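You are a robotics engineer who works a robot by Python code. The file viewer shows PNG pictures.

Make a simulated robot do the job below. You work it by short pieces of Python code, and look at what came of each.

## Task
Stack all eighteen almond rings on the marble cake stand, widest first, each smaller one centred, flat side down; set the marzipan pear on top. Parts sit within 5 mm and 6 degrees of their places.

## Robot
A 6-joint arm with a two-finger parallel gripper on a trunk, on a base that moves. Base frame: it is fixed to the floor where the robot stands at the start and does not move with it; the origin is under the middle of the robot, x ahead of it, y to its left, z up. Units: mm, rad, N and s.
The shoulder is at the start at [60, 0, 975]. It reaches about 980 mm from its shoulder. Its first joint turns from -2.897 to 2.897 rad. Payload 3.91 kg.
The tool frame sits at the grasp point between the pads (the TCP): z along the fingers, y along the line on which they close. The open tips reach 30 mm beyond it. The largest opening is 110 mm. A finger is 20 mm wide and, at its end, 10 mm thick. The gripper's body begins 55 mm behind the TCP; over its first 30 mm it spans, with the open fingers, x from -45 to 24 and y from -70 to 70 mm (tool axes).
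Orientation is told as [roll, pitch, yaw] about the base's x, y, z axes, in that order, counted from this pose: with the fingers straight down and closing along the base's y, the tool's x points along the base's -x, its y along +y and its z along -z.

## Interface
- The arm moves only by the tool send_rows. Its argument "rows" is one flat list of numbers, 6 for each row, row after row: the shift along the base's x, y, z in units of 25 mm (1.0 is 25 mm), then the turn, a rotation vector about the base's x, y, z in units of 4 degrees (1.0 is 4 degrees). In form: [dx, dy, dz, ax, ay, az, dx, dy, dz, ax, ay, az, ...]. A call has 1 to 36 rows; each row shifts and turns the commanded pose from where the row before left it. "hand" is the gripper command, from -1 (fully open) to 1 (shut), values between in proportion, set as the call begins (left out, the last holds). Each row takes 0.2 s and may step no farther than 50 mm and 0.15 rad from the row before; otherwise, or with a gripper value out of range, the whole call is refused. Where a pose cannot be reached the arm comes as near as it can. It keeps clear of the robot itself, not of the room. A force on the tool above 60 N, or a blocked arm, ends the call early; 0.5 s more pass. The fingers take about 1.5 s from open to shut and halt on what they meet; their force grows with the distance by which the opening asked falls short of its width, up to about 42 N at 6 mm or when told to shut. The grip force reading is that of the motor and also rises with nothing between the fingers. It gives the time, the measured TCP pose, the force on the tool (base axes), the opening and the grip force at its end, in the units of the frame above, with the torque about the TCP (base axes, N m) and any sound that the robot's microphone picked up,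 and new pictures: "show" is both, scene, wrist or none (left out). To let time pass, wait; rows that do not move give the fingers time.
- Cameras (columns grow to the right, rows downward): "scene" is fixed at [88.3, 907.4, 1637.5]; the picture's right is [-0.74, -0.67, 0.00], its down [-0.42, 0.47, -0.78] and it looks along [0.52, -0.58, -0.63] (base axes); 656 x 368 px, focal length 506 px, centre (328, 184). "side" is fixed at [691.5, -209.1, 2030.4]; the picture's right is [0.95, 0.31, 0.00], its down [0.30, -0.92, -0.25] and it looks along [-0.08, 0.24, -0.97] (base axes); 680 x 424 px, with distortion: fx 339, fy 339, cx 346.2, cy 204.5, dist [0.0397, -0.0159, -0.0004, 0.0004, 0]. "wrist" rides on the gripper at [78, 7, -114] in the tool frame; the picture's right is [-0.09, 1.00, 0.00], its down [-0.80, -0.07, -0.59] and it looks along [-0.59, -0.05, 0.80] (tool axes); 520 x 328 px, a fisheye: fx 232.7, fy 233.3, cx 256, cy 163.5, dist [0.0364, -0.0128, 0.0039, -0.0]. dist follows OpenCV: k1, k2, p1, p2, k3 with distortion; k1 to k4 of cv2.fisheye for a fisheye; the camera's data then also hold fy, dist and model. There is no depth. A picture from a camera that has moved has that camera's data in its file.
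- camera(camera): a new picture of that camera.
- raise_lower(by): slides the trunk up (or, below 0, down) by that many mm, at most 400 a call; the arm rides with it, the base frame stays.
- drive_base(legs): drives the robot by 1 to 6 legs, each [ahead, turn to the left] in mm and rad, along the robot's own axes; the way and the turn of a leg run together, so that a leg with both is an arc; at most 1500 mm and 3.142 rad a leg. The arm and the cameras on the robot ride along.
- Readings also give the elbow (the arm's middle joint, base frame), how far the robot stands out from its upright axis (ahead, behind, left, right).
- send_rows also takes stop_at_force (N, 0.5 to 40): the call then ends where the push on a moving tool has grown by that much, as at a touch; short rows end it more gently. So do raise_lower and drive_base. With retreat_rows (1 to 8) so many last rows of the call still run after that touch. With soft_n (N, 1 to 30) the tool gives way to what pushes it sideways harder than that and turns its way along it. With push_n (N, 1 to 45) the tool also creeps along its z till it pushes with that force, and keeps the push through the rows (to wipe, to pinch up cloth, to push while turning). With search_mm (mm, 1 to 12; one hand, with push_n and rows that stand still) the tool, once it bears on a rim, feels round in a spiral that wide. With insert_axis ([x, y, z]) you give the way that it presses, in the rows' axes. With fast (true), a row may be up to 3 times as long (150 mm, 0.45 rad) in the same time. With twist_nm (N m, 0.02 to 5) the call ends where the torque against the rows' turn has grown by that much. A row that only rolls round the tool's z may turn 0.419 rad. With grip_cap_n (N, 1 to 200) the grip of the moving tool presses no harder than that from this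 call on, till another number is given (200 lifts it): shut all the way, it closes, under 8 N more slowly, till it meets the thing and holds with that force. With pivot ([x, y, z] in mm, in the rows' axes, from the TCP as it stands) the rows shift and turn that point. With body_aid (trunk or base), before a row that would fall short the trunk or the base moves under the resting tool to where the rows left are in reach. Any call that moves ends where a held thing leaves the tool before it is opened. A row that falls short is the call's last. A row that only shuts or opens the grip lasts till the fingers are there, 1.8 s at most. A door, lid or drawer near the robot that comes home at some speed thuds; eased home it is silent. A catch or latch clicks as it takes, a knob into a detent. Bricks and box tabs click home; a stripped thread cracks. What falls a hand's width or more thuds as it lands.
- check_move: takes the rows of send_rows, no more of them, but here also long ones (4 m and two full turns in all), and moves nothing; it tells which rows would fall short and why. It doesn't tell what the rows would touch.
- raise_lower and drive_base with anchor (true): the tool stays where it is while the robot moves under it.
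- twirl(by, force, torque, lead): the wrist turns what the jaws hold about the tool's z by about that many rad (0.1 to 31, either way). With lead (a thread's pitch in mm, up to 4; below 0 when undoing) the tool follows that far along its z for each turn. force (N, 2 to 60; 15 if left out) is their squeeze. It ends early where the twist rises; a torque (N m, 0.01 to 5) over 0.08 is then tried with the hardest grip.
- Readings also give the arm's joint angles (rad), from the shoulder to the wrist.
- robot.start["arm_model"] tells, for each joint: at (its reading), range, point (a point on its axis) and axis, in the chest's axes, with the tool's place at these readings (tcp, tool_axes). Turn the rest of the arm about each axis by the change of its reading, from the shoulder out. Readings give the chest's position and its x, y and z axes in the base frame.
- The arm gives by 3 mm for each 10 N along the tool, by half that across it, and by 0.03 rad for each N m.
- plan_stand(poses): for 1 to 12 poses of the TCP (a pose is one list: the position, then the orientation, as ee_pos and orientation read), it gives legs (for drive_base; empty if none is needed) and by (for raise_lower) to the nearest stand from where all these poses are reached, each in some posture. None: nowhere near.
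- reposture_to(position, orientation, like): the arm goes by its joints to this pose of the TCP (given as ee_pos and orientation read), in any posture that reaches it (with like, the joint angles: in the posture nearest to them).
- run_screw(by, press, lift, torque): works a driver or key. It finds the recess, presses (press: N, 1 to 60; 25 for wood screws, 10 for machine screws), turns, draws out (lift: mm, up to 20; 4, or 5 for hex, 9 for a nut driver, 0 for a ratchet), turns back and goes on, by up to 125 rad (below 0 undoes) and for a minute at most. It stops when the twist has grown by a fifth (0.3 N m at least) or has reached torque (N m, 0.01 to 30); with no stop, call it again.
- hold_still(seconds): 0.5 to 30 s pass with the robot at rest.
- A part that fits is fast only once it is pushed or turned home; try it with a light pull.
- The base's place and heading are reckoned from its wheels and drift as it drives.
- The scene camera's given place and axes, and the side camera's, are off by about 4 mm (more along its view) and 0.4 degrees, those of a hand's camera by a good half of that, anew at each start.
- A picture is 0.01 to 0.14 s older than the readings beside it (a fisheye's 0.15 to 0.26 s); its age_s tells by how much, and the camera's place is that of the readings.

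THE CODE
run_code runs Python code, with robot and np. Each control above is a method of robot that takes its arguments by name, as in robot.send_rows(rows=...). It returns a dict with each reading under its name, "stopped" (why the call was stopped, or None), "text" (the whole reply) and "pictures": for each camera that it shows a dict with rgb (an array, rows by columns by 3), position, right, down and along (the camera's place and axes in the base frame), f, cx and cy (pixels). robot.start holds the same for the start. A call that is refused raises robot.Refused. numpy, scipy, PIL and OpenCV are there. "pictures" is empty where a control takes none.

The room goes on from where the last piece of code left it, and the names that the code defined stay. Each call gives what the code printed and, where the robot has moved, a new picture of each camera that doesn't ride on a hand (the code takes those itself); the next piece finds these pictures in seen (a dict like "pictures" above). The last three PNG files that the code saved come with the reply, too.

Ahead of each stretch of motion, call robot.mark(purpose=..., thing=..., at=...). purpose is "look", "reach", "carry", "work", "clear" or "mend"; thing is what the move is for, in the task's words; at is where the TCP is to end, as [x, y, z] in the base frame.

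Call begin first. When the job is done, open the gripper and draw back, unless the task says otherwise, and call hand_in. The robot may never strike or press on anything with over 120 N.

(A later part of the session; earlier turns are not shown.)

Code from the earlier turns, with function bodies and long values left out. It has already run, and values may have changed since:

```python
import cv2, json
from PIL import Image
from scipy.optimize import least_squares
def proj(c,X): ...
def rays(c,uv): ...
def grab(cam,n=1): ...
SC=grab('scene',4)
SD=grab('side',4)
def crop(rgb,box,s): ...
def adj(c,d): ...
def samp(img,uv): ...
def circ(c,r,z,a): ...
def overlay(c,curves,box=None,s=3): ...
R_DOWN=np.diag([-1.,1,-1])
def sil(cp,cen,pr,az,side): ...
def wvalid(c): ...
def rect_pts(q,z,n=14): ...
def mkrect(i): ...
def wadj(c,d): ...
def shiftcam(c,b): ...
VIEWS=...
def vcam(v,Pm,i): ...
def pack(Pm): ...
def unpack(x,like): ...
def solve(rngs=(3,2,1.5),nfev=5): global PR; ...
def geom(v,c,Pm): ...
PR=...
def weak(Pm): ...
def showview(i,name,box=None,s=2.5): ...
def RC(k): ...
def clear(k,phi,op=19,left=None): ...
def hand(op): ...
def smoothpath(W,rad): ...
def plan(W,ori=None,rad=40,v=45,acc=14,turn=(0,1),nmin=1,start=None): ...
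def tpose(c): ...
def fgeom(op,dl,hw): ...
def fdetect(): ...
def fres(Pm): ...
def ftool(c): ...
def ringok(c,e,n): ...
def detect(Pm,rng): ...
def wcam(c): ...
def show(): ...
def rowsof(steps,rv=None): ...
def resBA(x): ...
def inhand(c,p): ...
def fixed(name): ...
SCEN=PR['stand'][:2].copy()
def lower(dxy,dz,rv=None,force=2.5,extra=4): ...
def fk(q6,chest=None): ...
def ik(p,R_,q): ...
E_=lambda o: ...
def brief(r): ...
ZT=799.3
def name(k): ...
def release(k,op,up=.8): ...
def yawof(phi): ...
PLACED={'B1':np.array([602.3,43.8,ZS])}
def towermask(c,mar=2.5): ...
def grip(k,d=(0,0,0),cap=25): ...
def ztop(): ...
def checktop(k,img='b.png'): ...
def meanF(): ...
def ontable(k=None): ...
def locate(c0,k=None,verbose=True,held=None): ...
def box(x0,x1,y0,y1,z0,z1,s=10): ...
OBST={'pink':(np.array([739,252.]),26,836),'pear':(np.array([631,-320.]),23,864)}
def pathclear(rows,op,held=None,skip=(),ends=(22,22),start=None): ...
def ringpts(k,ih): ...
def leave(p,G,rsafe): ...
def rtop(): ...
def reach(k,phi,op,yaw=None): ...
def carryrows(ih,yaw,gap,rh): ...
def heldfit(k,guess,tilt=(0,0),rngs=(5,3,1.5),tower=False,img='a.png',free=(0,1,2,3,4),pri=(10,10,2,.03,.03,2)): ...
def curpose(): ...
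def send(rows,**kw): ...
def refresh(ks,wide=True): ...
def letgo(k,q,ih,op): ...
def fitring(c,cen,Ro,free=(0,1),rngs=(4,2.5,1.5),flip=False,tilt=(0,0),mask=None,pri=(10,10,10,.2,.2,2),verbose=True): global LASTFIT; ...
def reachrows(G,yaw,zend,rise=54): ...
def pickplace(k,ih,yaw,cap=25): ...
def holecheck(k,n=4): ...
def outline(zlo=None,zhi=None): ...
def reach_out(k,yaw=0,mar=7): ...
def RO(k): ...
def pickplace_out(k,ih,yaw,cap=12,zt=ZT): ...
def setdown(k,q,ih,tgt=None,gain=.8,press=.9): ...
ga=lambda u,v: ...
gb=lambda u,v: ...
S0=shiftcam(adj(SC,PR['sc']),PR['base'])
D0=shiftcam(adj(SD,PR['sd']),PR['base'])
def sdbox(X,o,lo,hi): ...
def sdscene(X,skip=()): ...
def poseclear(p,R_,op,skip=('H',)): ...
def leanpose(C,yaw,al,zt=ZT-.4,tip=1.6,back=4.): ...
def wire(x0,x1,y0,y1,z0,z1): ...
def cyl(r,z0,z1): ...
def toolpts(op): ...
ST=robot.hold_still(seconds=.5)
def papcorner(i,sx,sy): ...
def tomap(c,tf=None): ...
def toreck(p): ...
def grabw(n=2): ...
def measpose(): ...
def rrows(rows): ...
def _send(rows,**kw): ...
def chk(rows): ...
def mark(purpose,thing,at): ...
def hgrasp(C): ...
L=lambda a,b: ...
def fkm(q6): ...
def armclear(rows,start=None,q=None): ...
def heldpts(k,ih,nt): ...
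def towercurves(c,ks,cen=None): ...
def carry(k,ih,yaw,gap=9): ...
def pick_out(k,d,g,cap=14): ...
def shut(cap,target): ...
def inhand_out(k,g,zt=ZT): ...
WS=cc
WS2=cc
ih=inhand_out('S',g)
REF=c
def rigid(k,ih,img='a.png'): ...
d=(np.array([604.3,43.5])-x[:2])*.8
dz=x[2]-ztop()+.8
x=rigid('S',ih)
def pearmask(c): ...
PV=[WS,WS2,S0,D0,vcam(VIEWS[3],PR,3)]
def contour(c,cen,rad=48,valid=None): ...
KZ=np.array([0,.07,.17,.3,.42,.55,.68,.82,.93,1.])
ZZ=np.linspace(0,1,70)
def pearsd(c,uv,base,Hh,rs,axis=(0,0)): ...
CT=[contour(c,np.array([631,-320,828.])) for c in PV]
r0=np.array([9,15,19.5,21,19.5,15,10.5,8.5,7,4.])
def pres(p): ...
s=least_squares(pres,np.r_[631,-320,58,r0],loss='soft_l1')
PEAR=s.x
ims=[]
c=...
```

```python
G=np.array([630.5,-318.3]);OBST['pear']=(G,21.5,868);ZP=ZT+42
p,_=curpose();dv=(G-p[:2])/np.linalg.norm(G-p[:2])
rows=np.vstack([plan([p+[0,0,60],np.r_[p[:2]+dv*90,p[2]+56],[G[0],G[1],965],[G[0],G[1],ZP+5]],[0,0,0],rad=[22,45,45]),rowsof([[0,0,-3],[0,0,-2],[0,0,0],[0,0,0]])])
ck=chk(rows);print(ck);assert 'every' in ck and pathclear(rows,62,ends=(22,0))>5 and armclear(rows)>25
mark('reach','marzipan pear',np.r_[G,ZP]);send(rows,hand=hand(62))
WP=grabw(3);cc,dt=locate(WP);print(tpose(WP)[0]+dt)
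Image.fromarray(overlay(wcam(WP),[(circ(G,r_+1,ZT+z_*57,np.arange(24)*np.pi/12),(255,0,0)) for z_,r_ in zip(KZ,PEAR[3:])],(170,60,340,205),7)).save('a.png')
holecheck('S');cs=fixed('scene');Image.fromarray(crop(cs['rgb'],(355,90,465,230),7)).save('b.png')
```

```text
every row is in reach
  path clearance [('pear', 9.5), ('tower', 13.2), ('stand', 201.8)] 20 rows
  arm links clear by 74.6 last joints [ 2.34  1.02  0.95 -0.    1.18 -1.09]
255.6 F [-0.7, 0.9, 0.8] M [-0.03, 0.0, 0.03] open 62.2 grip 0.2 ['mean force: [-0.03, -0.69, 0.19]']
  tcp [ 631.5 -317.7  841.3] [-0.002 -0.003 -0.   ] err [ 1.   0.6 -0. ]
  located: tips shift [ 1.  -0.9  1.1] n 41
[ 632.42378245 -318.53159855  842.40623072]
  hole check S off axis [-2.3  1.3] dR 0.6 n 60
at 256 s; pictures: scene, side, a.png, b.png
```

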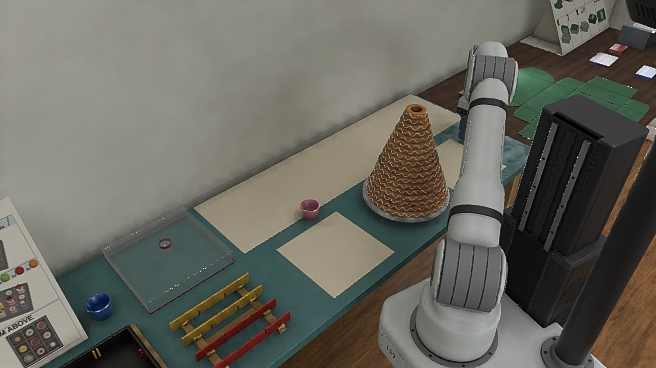

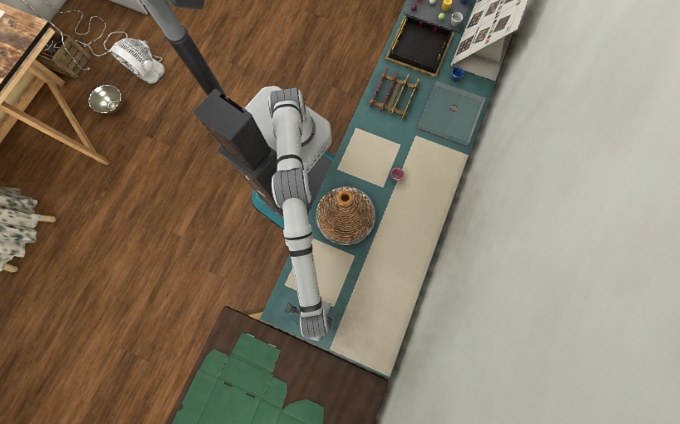

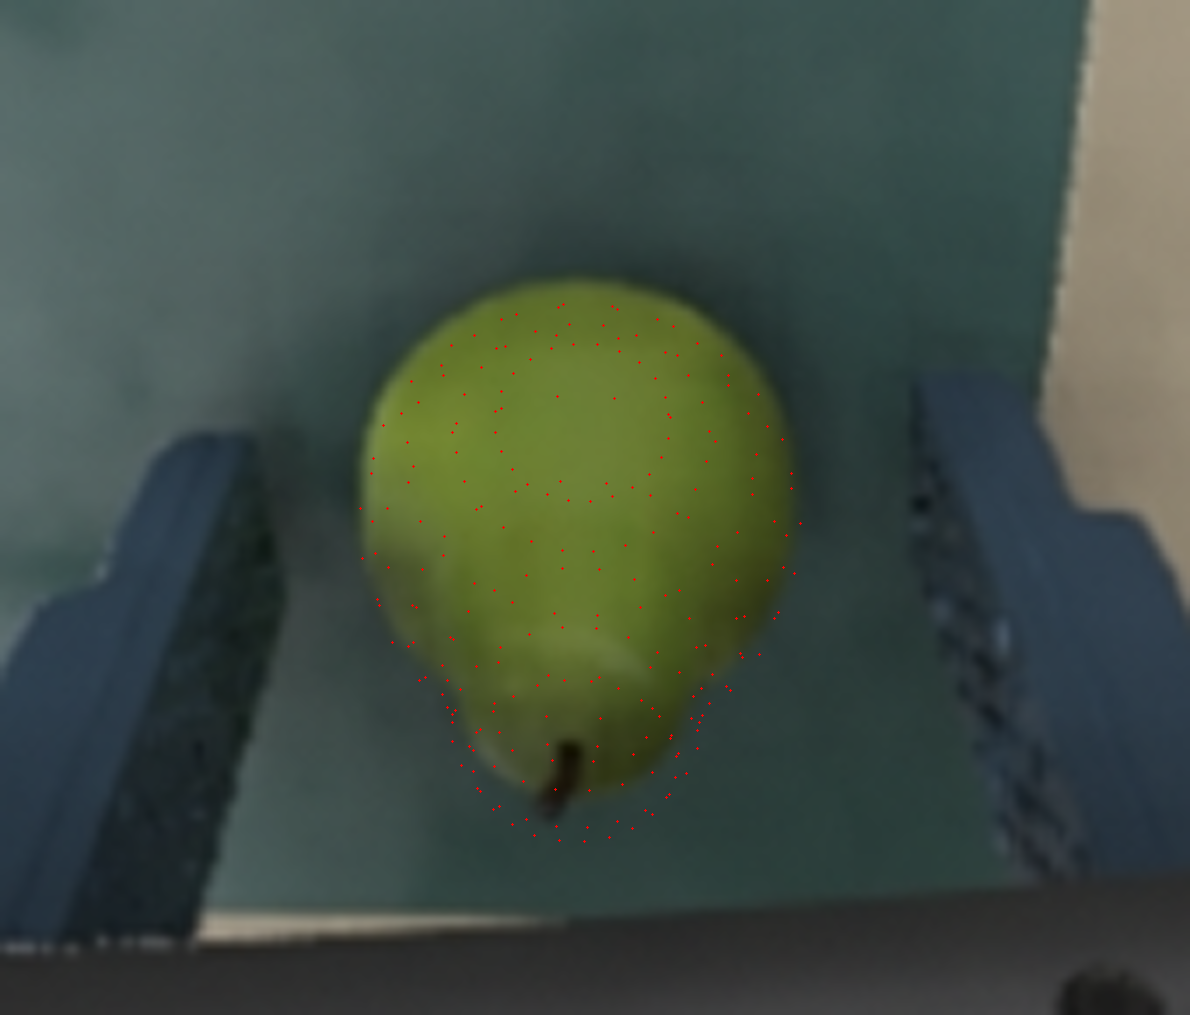

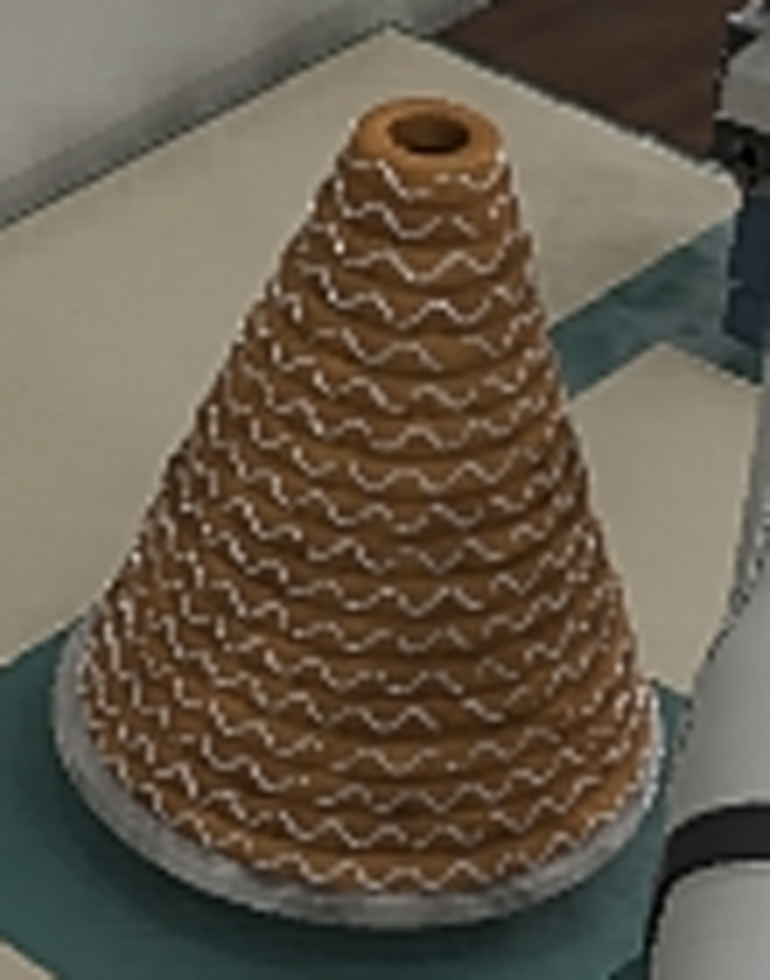

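```python
def contour(c,cen,rad=48,thr=.105,valid=None):
    m=pearmask(c);u=proj(c,cen)[0];h=int(rad*c['f']/np.linalg.norm(c['position']-cen))+3;x0,y0=max(0,int(u[0])-h),max(0,int(u[1])-h)
    sub=cv2.resize(m[y0:y0+2*h,x0:x0+2*h],None,fx=4,fy=4,interpolation=cv2.INTER_CUBIC);b=cv2.morphologyEx((sub>thr).astype(np.uint8),cv2.MORPH_OPEN,np.ones((9,9)));cn=max(cv2.findContours(b,cv2.RETR_EXTERNAL,cv2.CHAIN_APPROX_NONE)[0],key=cv2.contourArea)[:,0]
    cn=cn[np.linspace(0,len(cn)-1,100).astype(int)];return (cn+.5)/4-.5+[x0,y0]
PV2=[cc]+PV;CT=[contour(c,np.array([631,-320,828.])) for c in PV2]
def pres(p): return np.concatenate([pearsd(c,uv,[p[0],p[1],ZT-.3],p[2],p[3:])/w_ for c,uv,w_ in zip(PV2,CT,(.4,.6,.7,1.5,2,1.2))]+[(p[3:]-r0)/3])
s=least_squares(pres,PEAR,loss='soft_l1');PEAR=s.x;print(PEAR[:3].round(1),'r',PEAR[3:].round(1),'z',(KZ*PEAR[2]).round(1),np.median(abs(s.fun)))
s=least_squares(lambda p:pearsd(cc,CT[0],[p[0],p[1],ZT-.3],PEAR[2],PEAR[3:]),PEAR[:2],loss='soft_l1',f_scale=.4);PG=s.x;pm_=tpose(WP)[0]+dt;print(PG,PG-pm_[:2])
def pearcurves(base,axis=(0,0)): return [(circ(np.array(base[:2])+np.array(axis)*z_*PEAR[2],r_,base[2]+z_*PEAR[2],np.arange(24)*np.pi/12),(255,0,0)) for z_,r_ in zip(KZ,PEAR[3:])]
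im=overlay(cc,pearcurves([*PG,ZT]),(200,80,310,190),9)
for u,v in CT[0]: cv2.circle(im,(int((u-200+.5)*9),int((v-80+.5)*9)),2,(255,255,0),-1)
Image.fromarray(im).save('a.png')
```

```text
[ 630.  -319.1   55.1] r [10.5 13.1 18.  20.7 20.2 18.2 13.5  9.8  9.2  7. ] z [ 0.   3.9  9.4 16.5 23.2 30.3 37.5 45.2 51.3 55.1] 0.55088282458547
[ 629.96764718 -319.16250848] [-2.45613527 -0.63090993]
at 256 s; pictures: a.png
```

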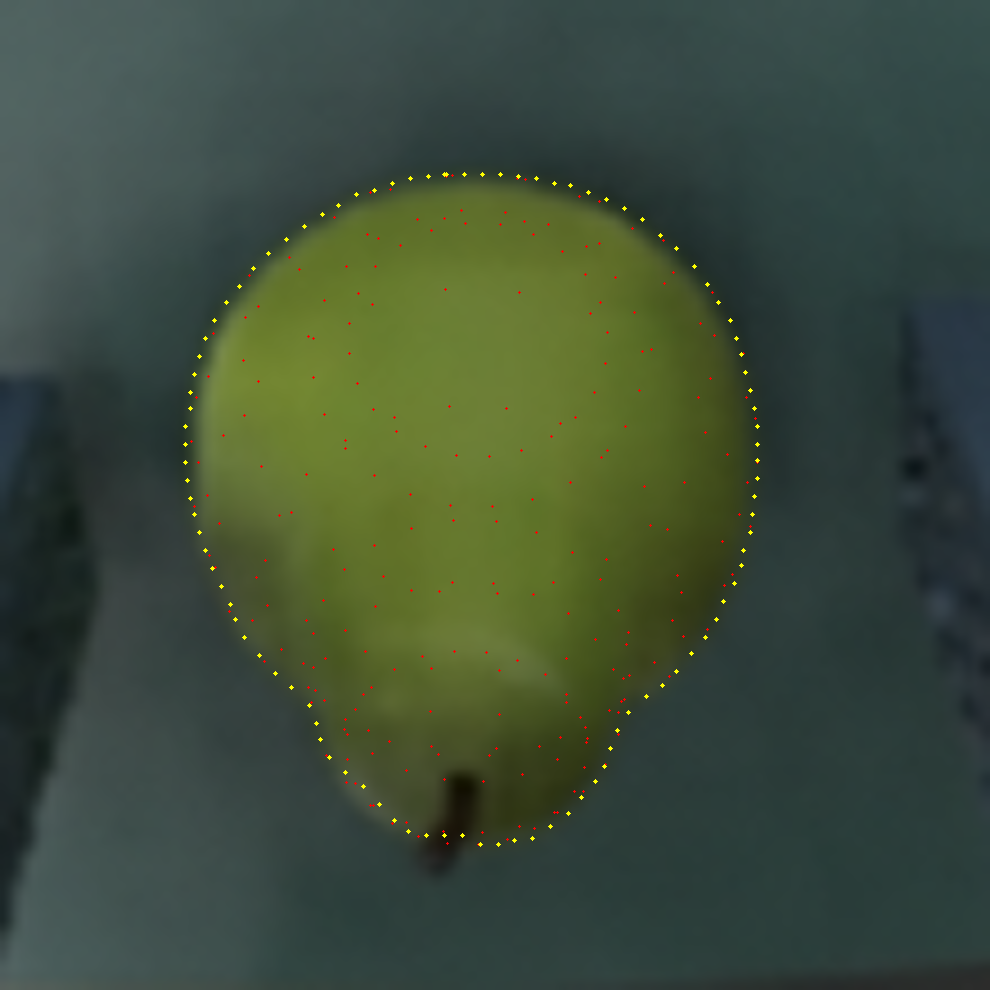

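```python
mark('reach','marzipan pear',[*PG,841]);d=np.r_[PG-pm_[:2],-1.5]
send(rowsof([d]+[[0,0,0]]*6),hand=1,grip_cap_n=18);shut(18,40)
def pearfit(c,cc,base,free=(0,1,3,4),img='a.png'):
    uv=contour(cc,np.asarray(base)+[0,0,28]);ok=samp(wvalid(cc).astype(np.float32),uv)>.99;p0=np.r_[base,0,0];free=list(free)
    def f(x):
        p=p0.copy();p[free]=x;return np.r_[pearsd(cc,uv[ok],p[:3],PEAR[2],PEAR[3:],p[3:])/.4,((p-p0)/[5,5,1,.15,.15])[free]]
    p=p0.copy();p[free]=least_squares(f,p0[free],loss='soft_l1',x_scale='jac').x
    print('  pear base',p[:3].round(1),'belly',(p[:2]+p[3:]*20).round(1),'lean deg',np.degrees(p[3:]).round(1),'n',ok.sum())
    if img: Image.fromarray(overlay(cc,pearcurves(p[:3],p[3:]),(190,50,320,190),7)).save(img)
    return p
print('before:');pearfit(WP,cc,[*PG,ZT-.3],img=None)
WG_=grabw(3);cc,dt=locate(WG_);pp=pearfit(WG_,cc,[*PG,ZT-.3]);t,Rt=tpose(WG_);ihp=Rt.T@(pp[:3]-t-dt);print(ihp)
```

```text
257.5 F [-0.8, 0.0, 0.5] M [0.01, -0.01, -0.02] open 38.9 grip 15.9 ['mean force: [-0.02, -0.08, -0.06]']
  tcp [ 627.9 -317.8  839.8] [-0.002 -0.003  0.001] err [-0.3  1.  -0. ]
before:
  pear base [ 629.8 -319.5  799. ] belly [ 629.9 -319.2] lean deg [0.5 0.6] n 100
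  located: tips shift [ 1.7 -2.   1.3] n 44
  pear base [ 629.3 -319.9  799. ] belly [ 629.7 -319.8] lean deg [1.2 0.2] n 77
[ 0.44743116  0.01327547 42.0597606 ]
at 257 s; pictures: scene, side, a.png
```

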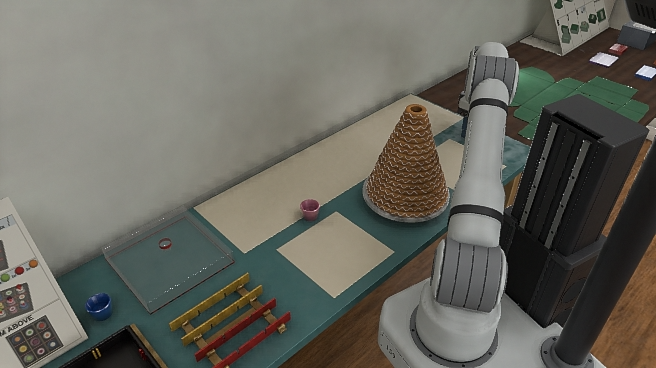

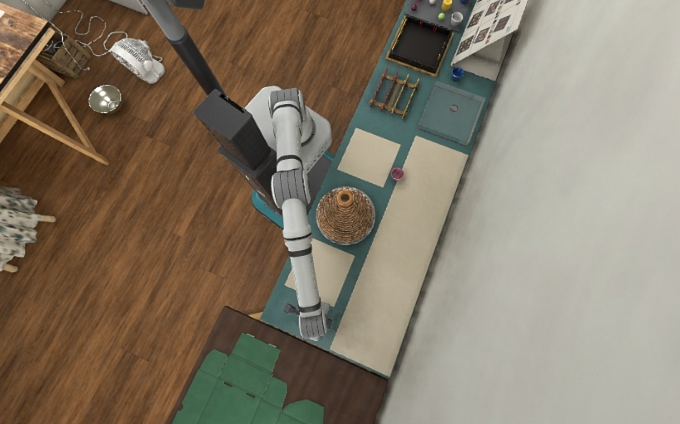

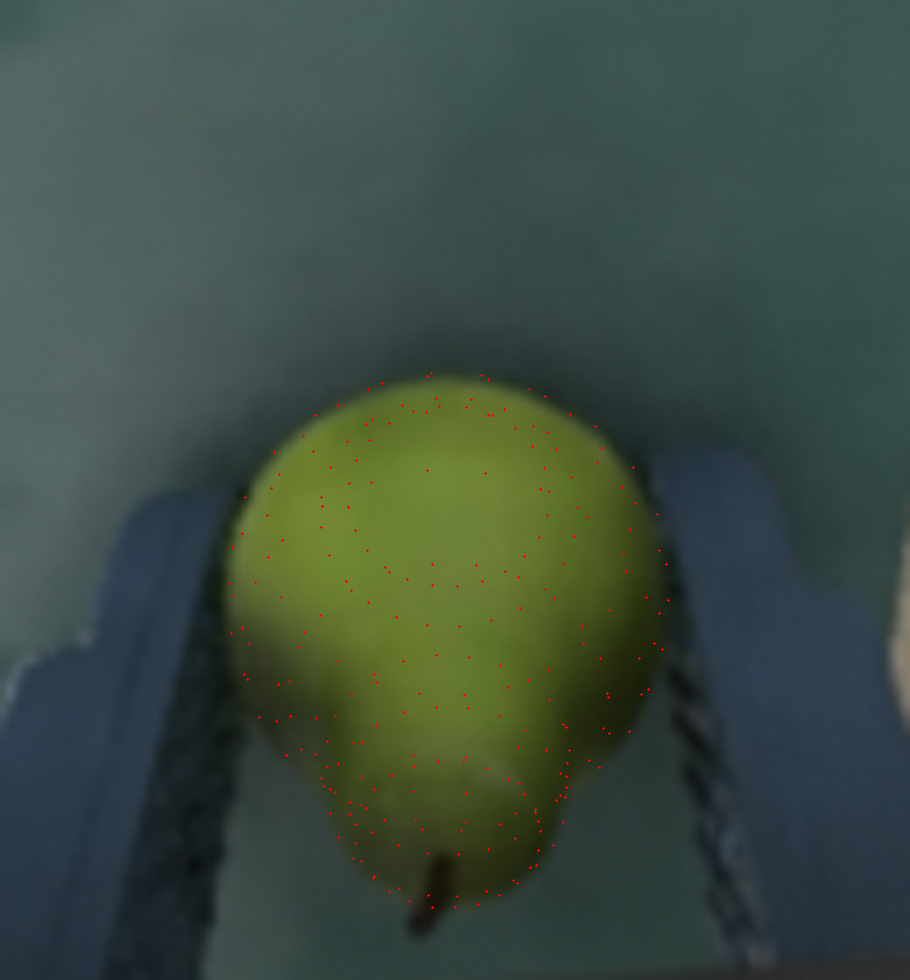

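```python
ihp=np.array([.3,0,42.]);OBST.pop('pear');TOP=PLACED['S'][:2].copy()
held=np.vstack([circ([0,0],r_,42-z_*55,np.arange(16)*np.pi/8) for z_,r_ in zip(KZ,PEAR[3:])])
p,_=curpose();tg=np.r_[TOP,ztop()+7]-R_DOWN@ihp;dv=(p[:2]-tg[:2])/np.linalg.norm(p[:2]-tg[:2])
rows=np.vstack([rowsof([[0,0,1.5]]),plan([p+[0,0,80],np.r_[tg[:2]+dv*95,tg[2]+28],tg+[0,0,34],tg+[0,0,5]],[0,0,0],rad=[40,45,24],v=38,acc=9,start=(p+[0,0,1.5],curpose()[1])),rowsof([[0,0,-3],[0,0,-2],[0,0,0],[0,0,0]])])
ck=chk(rows);print(ck);assert 'every' in ck and pathclear(rows,40,held,ends=(22,8))>6 and armclear(rows)>25
mark('carry','marzipan pear',tg-[0,0,13]);send(rows)
def pearheld():
    c=grabw(3);cc,dt=locate(c,verbose=False);t,Rt=tpose(c);return pearfit(c,cc,t+dt+Rt@ihp),t+dt,cc
pp,tm,cc=pearheld();print('tcp',tm.round(1),'off top ring',(pp[:2]-TOP).round(1))
cs=fixed('scene');Image.fromarray(crop(cs['rgb'],(385,55,455,135),10)).save('b.png')
```

```text
every row is in reach
  path clearance [('tower', 15.4), ('stand', 189.8), ('wall', 251.5)] 24 rows
  arm links clear by 76.3 last joints [ 1.98  0.01  1.82 -0.    1.31 -0.74]
262.3 F [-0.2, -0.8, -0.4] M [-0.03, 0.02, 0.0] open 38.9 grip 16.2 ['mean force: [0.27, -0.06, -0.77]']
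  tcp [ 605.2   44.6 1112. ] [-0.002 -0.004  0.002] err [0.4 0.8 0.6]
  pear base [ 605.2   43.1 1070.4] belly [605.5  43.2] lean deg [0.8 0.3] n 77
tcp [ 605.7   43.3 1112.4] off top ring [ 0.7 -0.7]
at 262 s; pictures: scene, side, a.png, b.png
```

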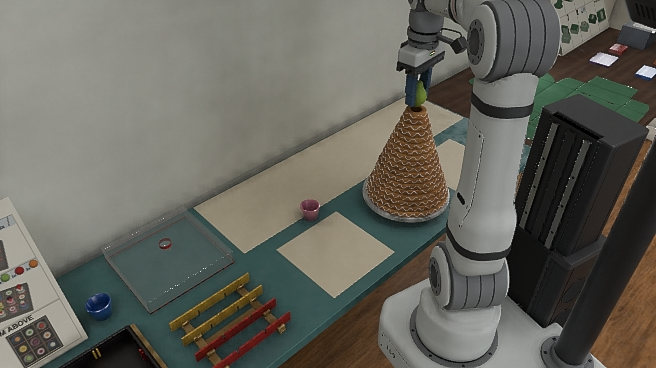

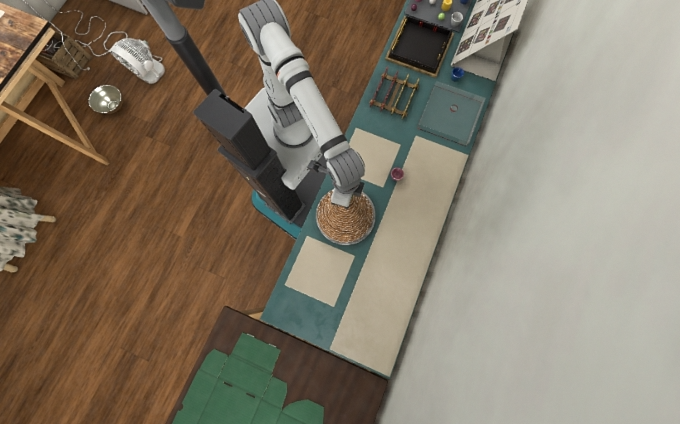

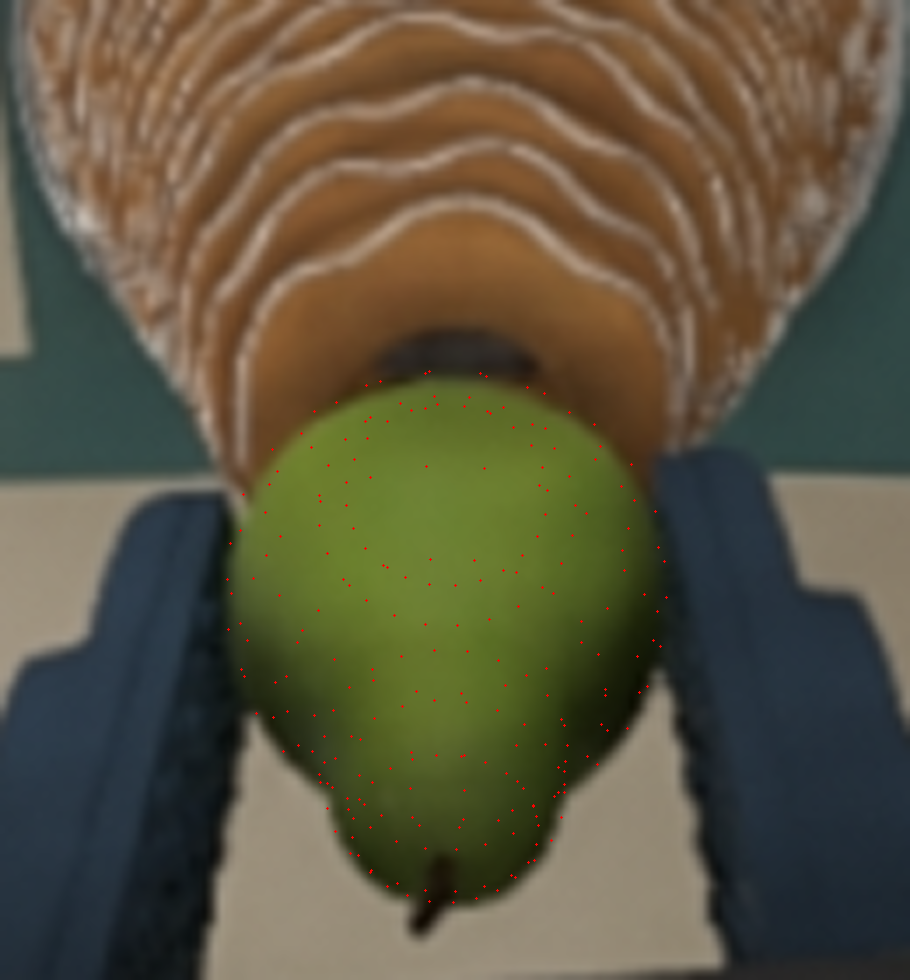

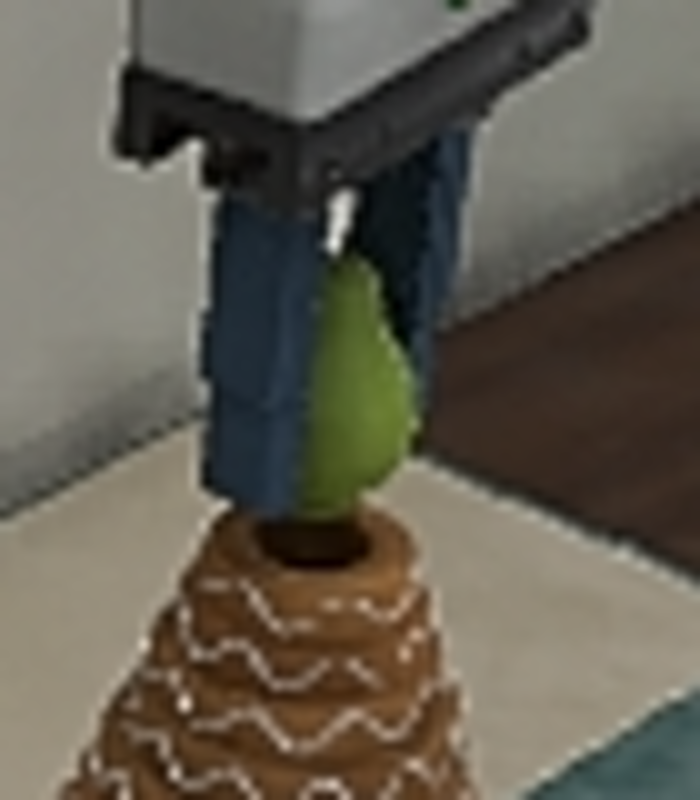

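```python
st=[[-.35,.3,-2.5],[-.35,.3,-2.5],[0,0,-1.8],[0,0,-1.2]]+[[0,0,-.7]]*13
send(rowsof(st),stop_at_force=1.8)
ST=robot.hold_still(seconds=.5);print(meanF())
pp,tm,cc=pearheld();print('tcp',tm.round(1),'off top ring',(pp[:2]-TOP).round(1),'sunk',round(ztop()-pp[2],1))
cs=fixed('scene');Image.fromarray(crop(cs['rgb'],(385,55,455,135),10)).save('b.png')
```

```text
266.6 F [-0.2, 0.1, 0.9] M [0.01, -0.01, 0.0] open 38.9 grip 16.1 ['stopped in row 17: the force on the tool changed by as much as was asked; the commanded po']
  tcp [ 604.4   44.8 1092.4] [-0.003 -0.003  0.   ] err [ 0.3  0.4 -1.9]
[0.04 0.03 0.2 ]
  pear base [ 603.9   44.3 1051.7] belly [604.2  44.4] lean deg [0.9 0.2] n 74
tcp [ 604.5   44.5 1093.7] off top ring [-0.6  0.6] sunk 10.7
at 267 s; pictures: scene, side, a.png, b.png
```

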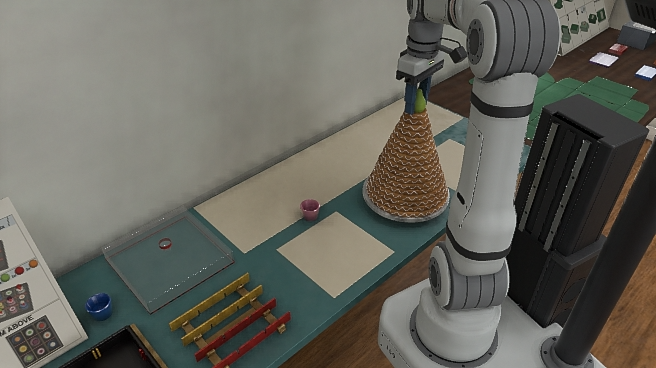

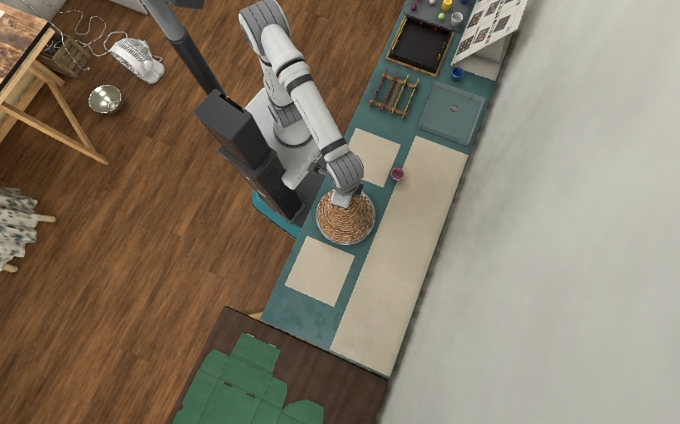

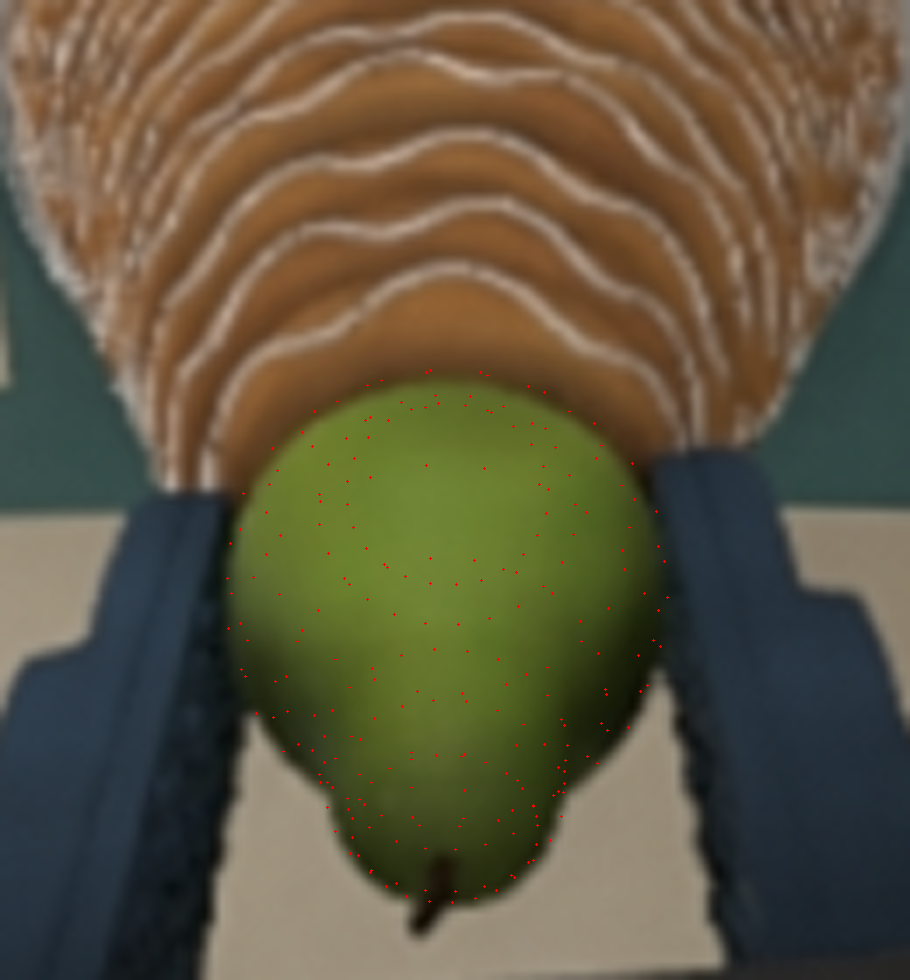

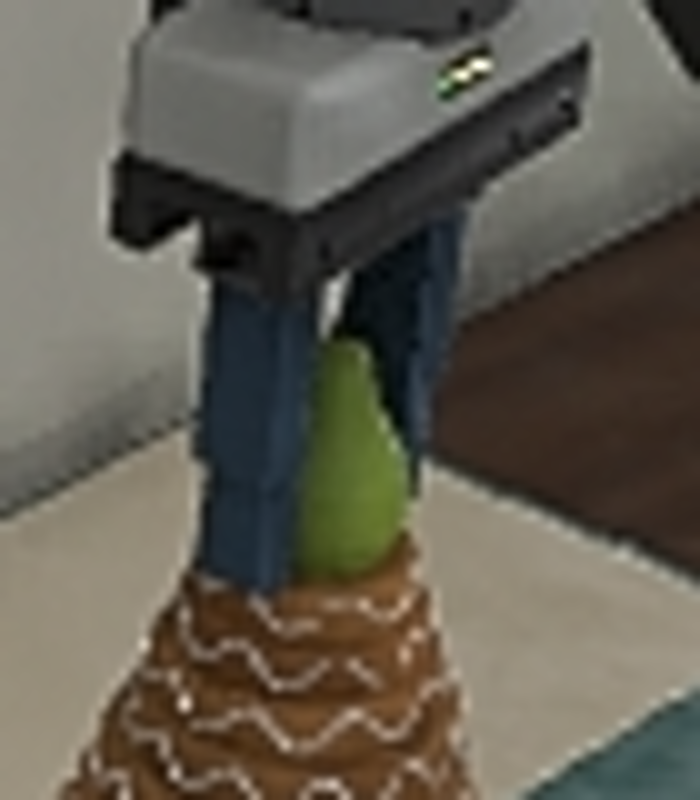

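```python
mark('clear','marzipan pear',tm+[0,0,.5]);send(rowsof([[0,0,.5],[0,0,0],[0,0,0],[0,0,0],[0,0,0]]),hand=hand(70))
c=grabw(3);cc,dt=locate(c,verbose=False);print((tpose(c)[0]+dt).round(1));pp2=pearfit(c,cc,pp[:3],free=(0,1,2,3,4))
cs=fixed('scene');Image.fromarray(crop(cs['rgb'],(385,55,455,135),10)).save('b.png')
```

```text
268.7 F [-0.2, 0.9, -0.5] M [0.0, 0.01, -0.01] open 70.2 grip 0.0 ['mean force: [-0.24, 0.08, -0.04]']
  tcp [ 604.9   44.8 1095.9] [-0.    -0.003 -0.   ] err [0.5 0.  2.9]
[ 605.    43.5 1094.5]
  pear base [ 603.8   43.9 1052.1] belly [604.1  43.9] lean deg [ 0.8 -0.1] n 100
at 269 s; pictures: scene, side, a.png, b.png
```

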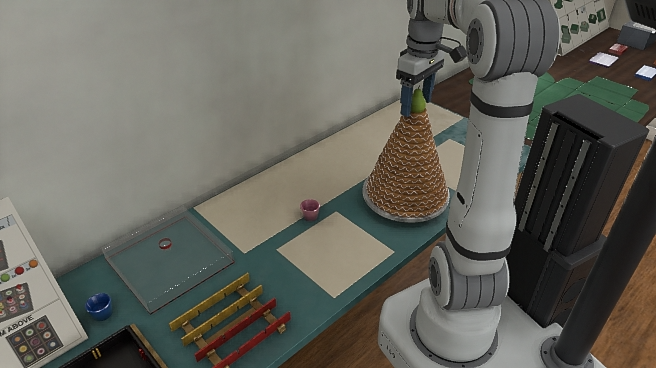

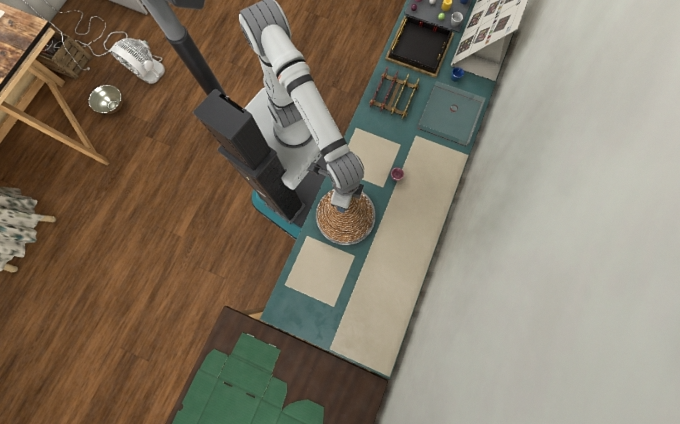

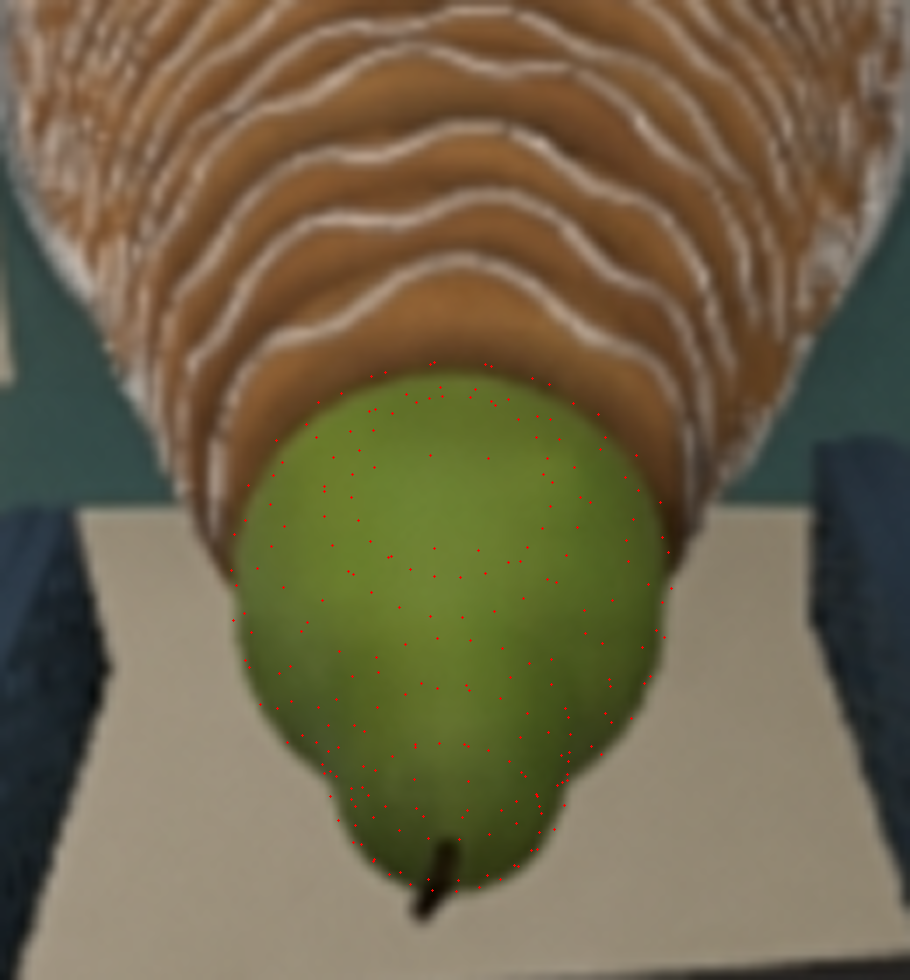

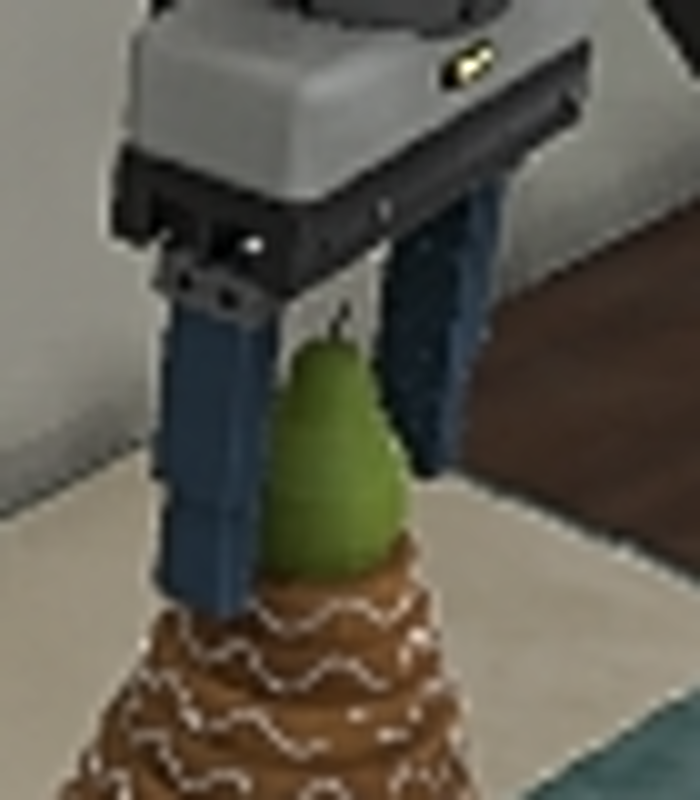

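```python
OBST['pear']=(pp2[:2],21,1122);p,_=curpose();e_=np.array([670,350,1170.])
rows=np.vstack([plan([p+[0,0,105],e_],[0,0,0],rad=28,v=40,acc=11),np.zeros((1,6))])
ck=chk(rows);assert 'every' in ck and pathclear(rows,70,ends=(0,0))>5 and armclear(rows)>25
mark('clear','marzipan pear',e_);send(rows,hand=-1)
ST=robot.hold_still(seconds=1.5)
cs=shiftcam(adj(grab('scene',6),PR['sc']),PR['base']);cd=shiftcam(adj(grab('side',6),PR['sd']),PR['base']);outline()
c=grabw(3);cc,dt=locate(c)
for nm,cam in(('scene',cs),('side',cd)):
    uv=contour(cam,pp2[:3]+[0,0,28]);s=least_squares(lambda x:pearsd(cam,uv,[x[0],x[1],pp2[2]],PEAR[2],PEAR[3:]),pp2[:2],loss='soft_l1',f_scale=.7);print(nm,'pear off axis',(s.x-SCEN).round(1))
Image.fromarray(np.hstack([crop(cs['rgb'],(350,70,470,230),6),cv2.resize(crop(cd['rgb'],(305,175,385,255),1),(960,960),interpolation=cv2.INTER_CUBIC)])).save('a.png')
Image.fromarray(crop(c['rgb'],(0,0,520,230),3)).save('b.png')
dif=lambda a,b:np.clip(np.abs(a['rgb']/a['rgb'].mean()-b['rgb']/b['rgb'].mean()).max(-1)*500,0,255)
Image.fromarray(np.hstack([crop(dif(cd,SD),(250,0,540,424),2.2),crop(dif(cs,SC),(0,0,460,368),2.2*424/368)[:933]]) if False else crop(dif(cd,SD),(250,0,540,424),2.4)).save('c.png')
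```

```text
path clearance [('tower', 11.1), ('pear', 13.1), ('stand', 237.7)] 15 rows
  arm links clear by 125.7 last joints [ 1.16 -0.1   1.78 -0.    1.46  0.09]
272.0 F [0.3, -0.1, -0.2] M [-0.03, 0.0, 0.03] open 110.1 grip 0.1 []
  tcp [ 669.2  351.  1170.9] [-0.002 -0.002  0.   ] err [-0.8  1.   0.9]
  outline offset [np.float64(-1.1), np.float64(-1.4), np.float64(-0.7), np.float64(-2.0), np.float64(1.0), np.float64(1.2), np.float64(2.4), np.float64(1.2), np.float64(2.3), np.float64(1.9), np.float64(1.6), np.float64(2.5), np.float64(1.0), np.float64(1.4), np.float64(-0.6), np.float64(0.6), np.float64(0.1), np.float64(-0.2)]
  located: tips shift [-0.6  0.4  0.8] n 125
scene pear off axis [ 1.7 -3. ]
side pear off axis [-0.  -1.7]
at 274 s; pictures: scene, side, a.png, b.png, c.png
```

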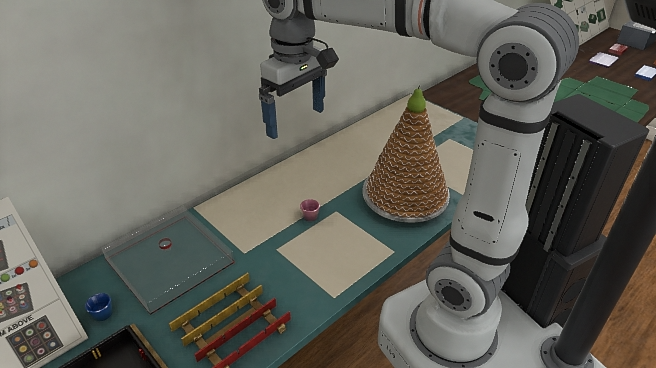

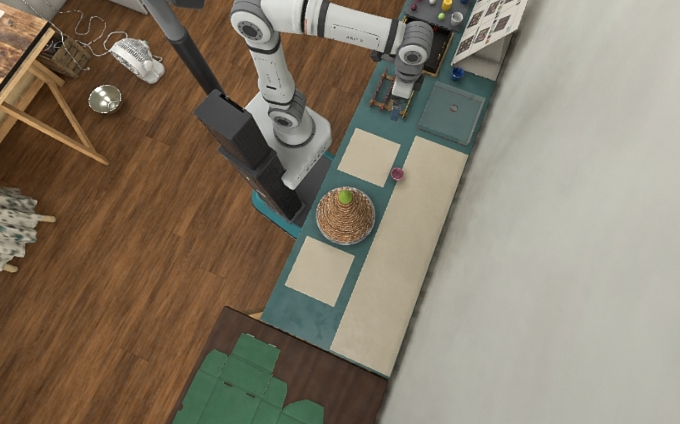

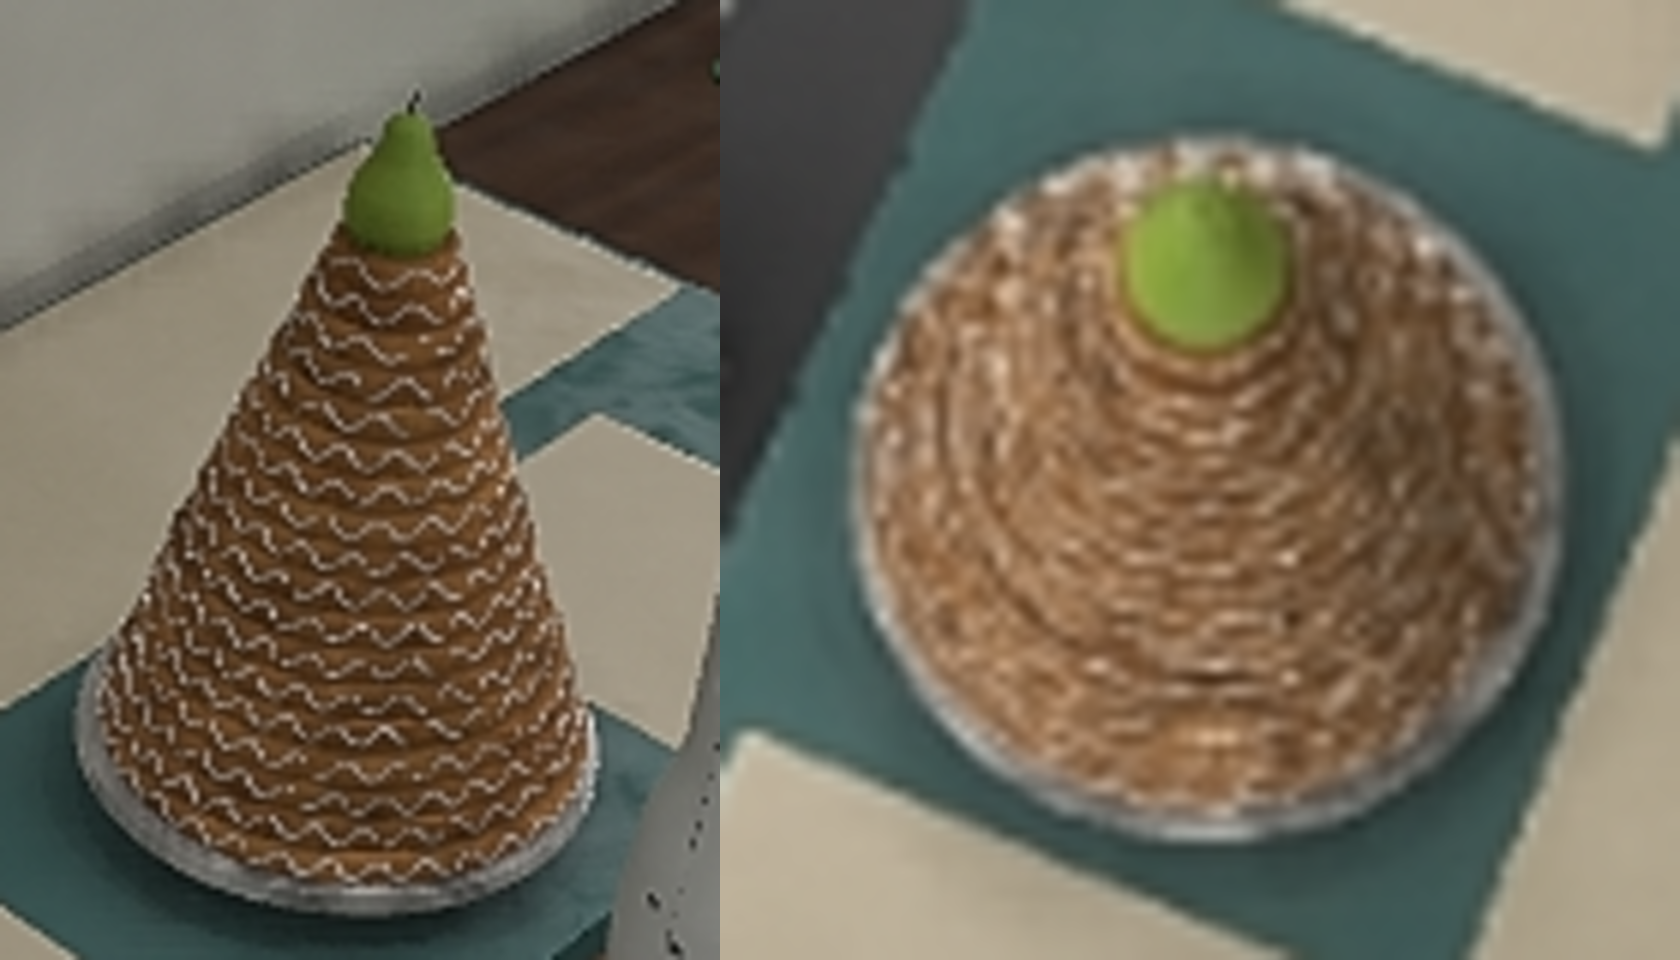

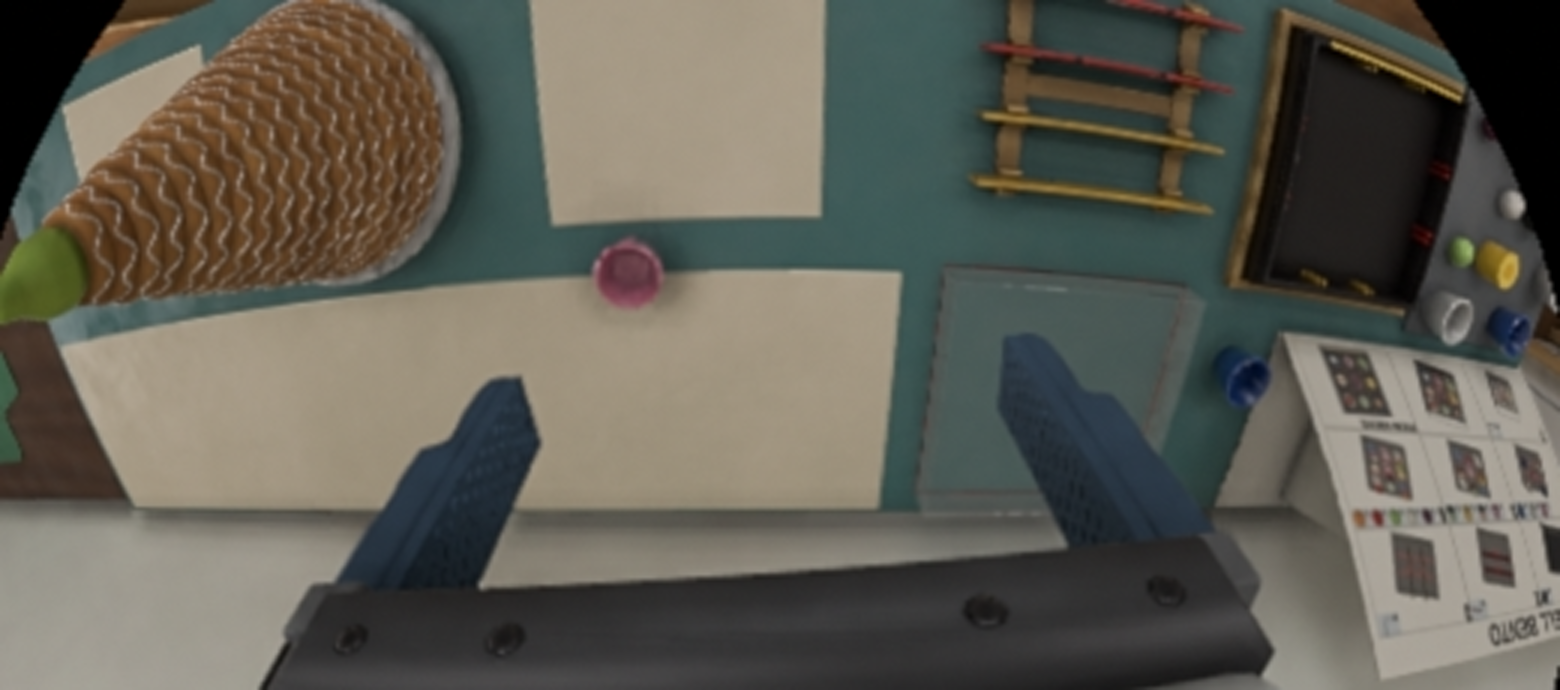

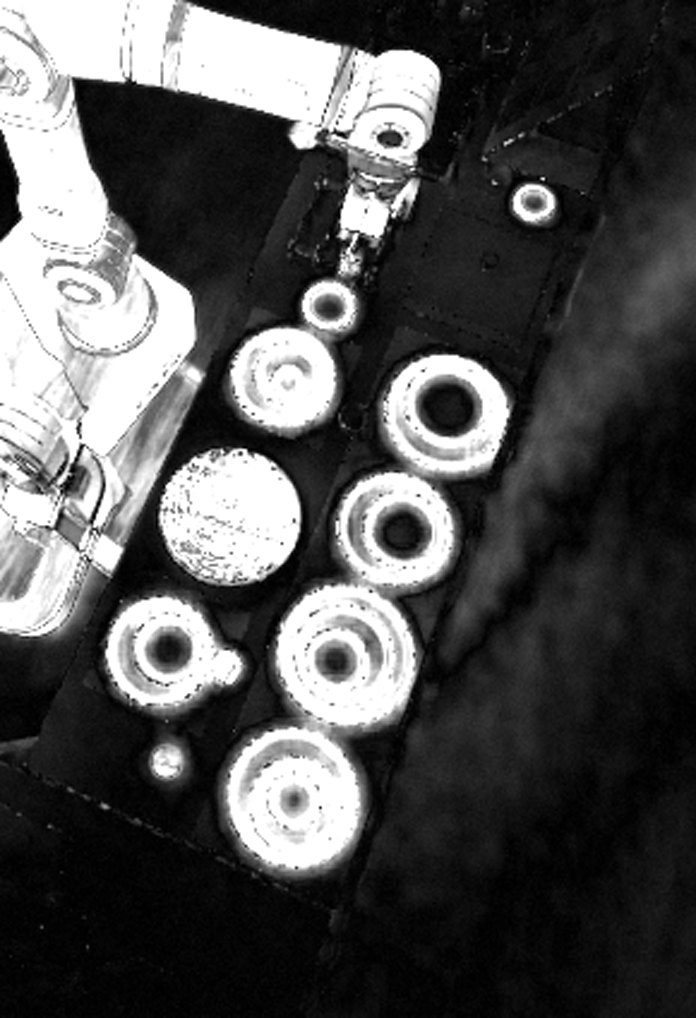

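Request:
hand_in()

```text
Handed in.
```

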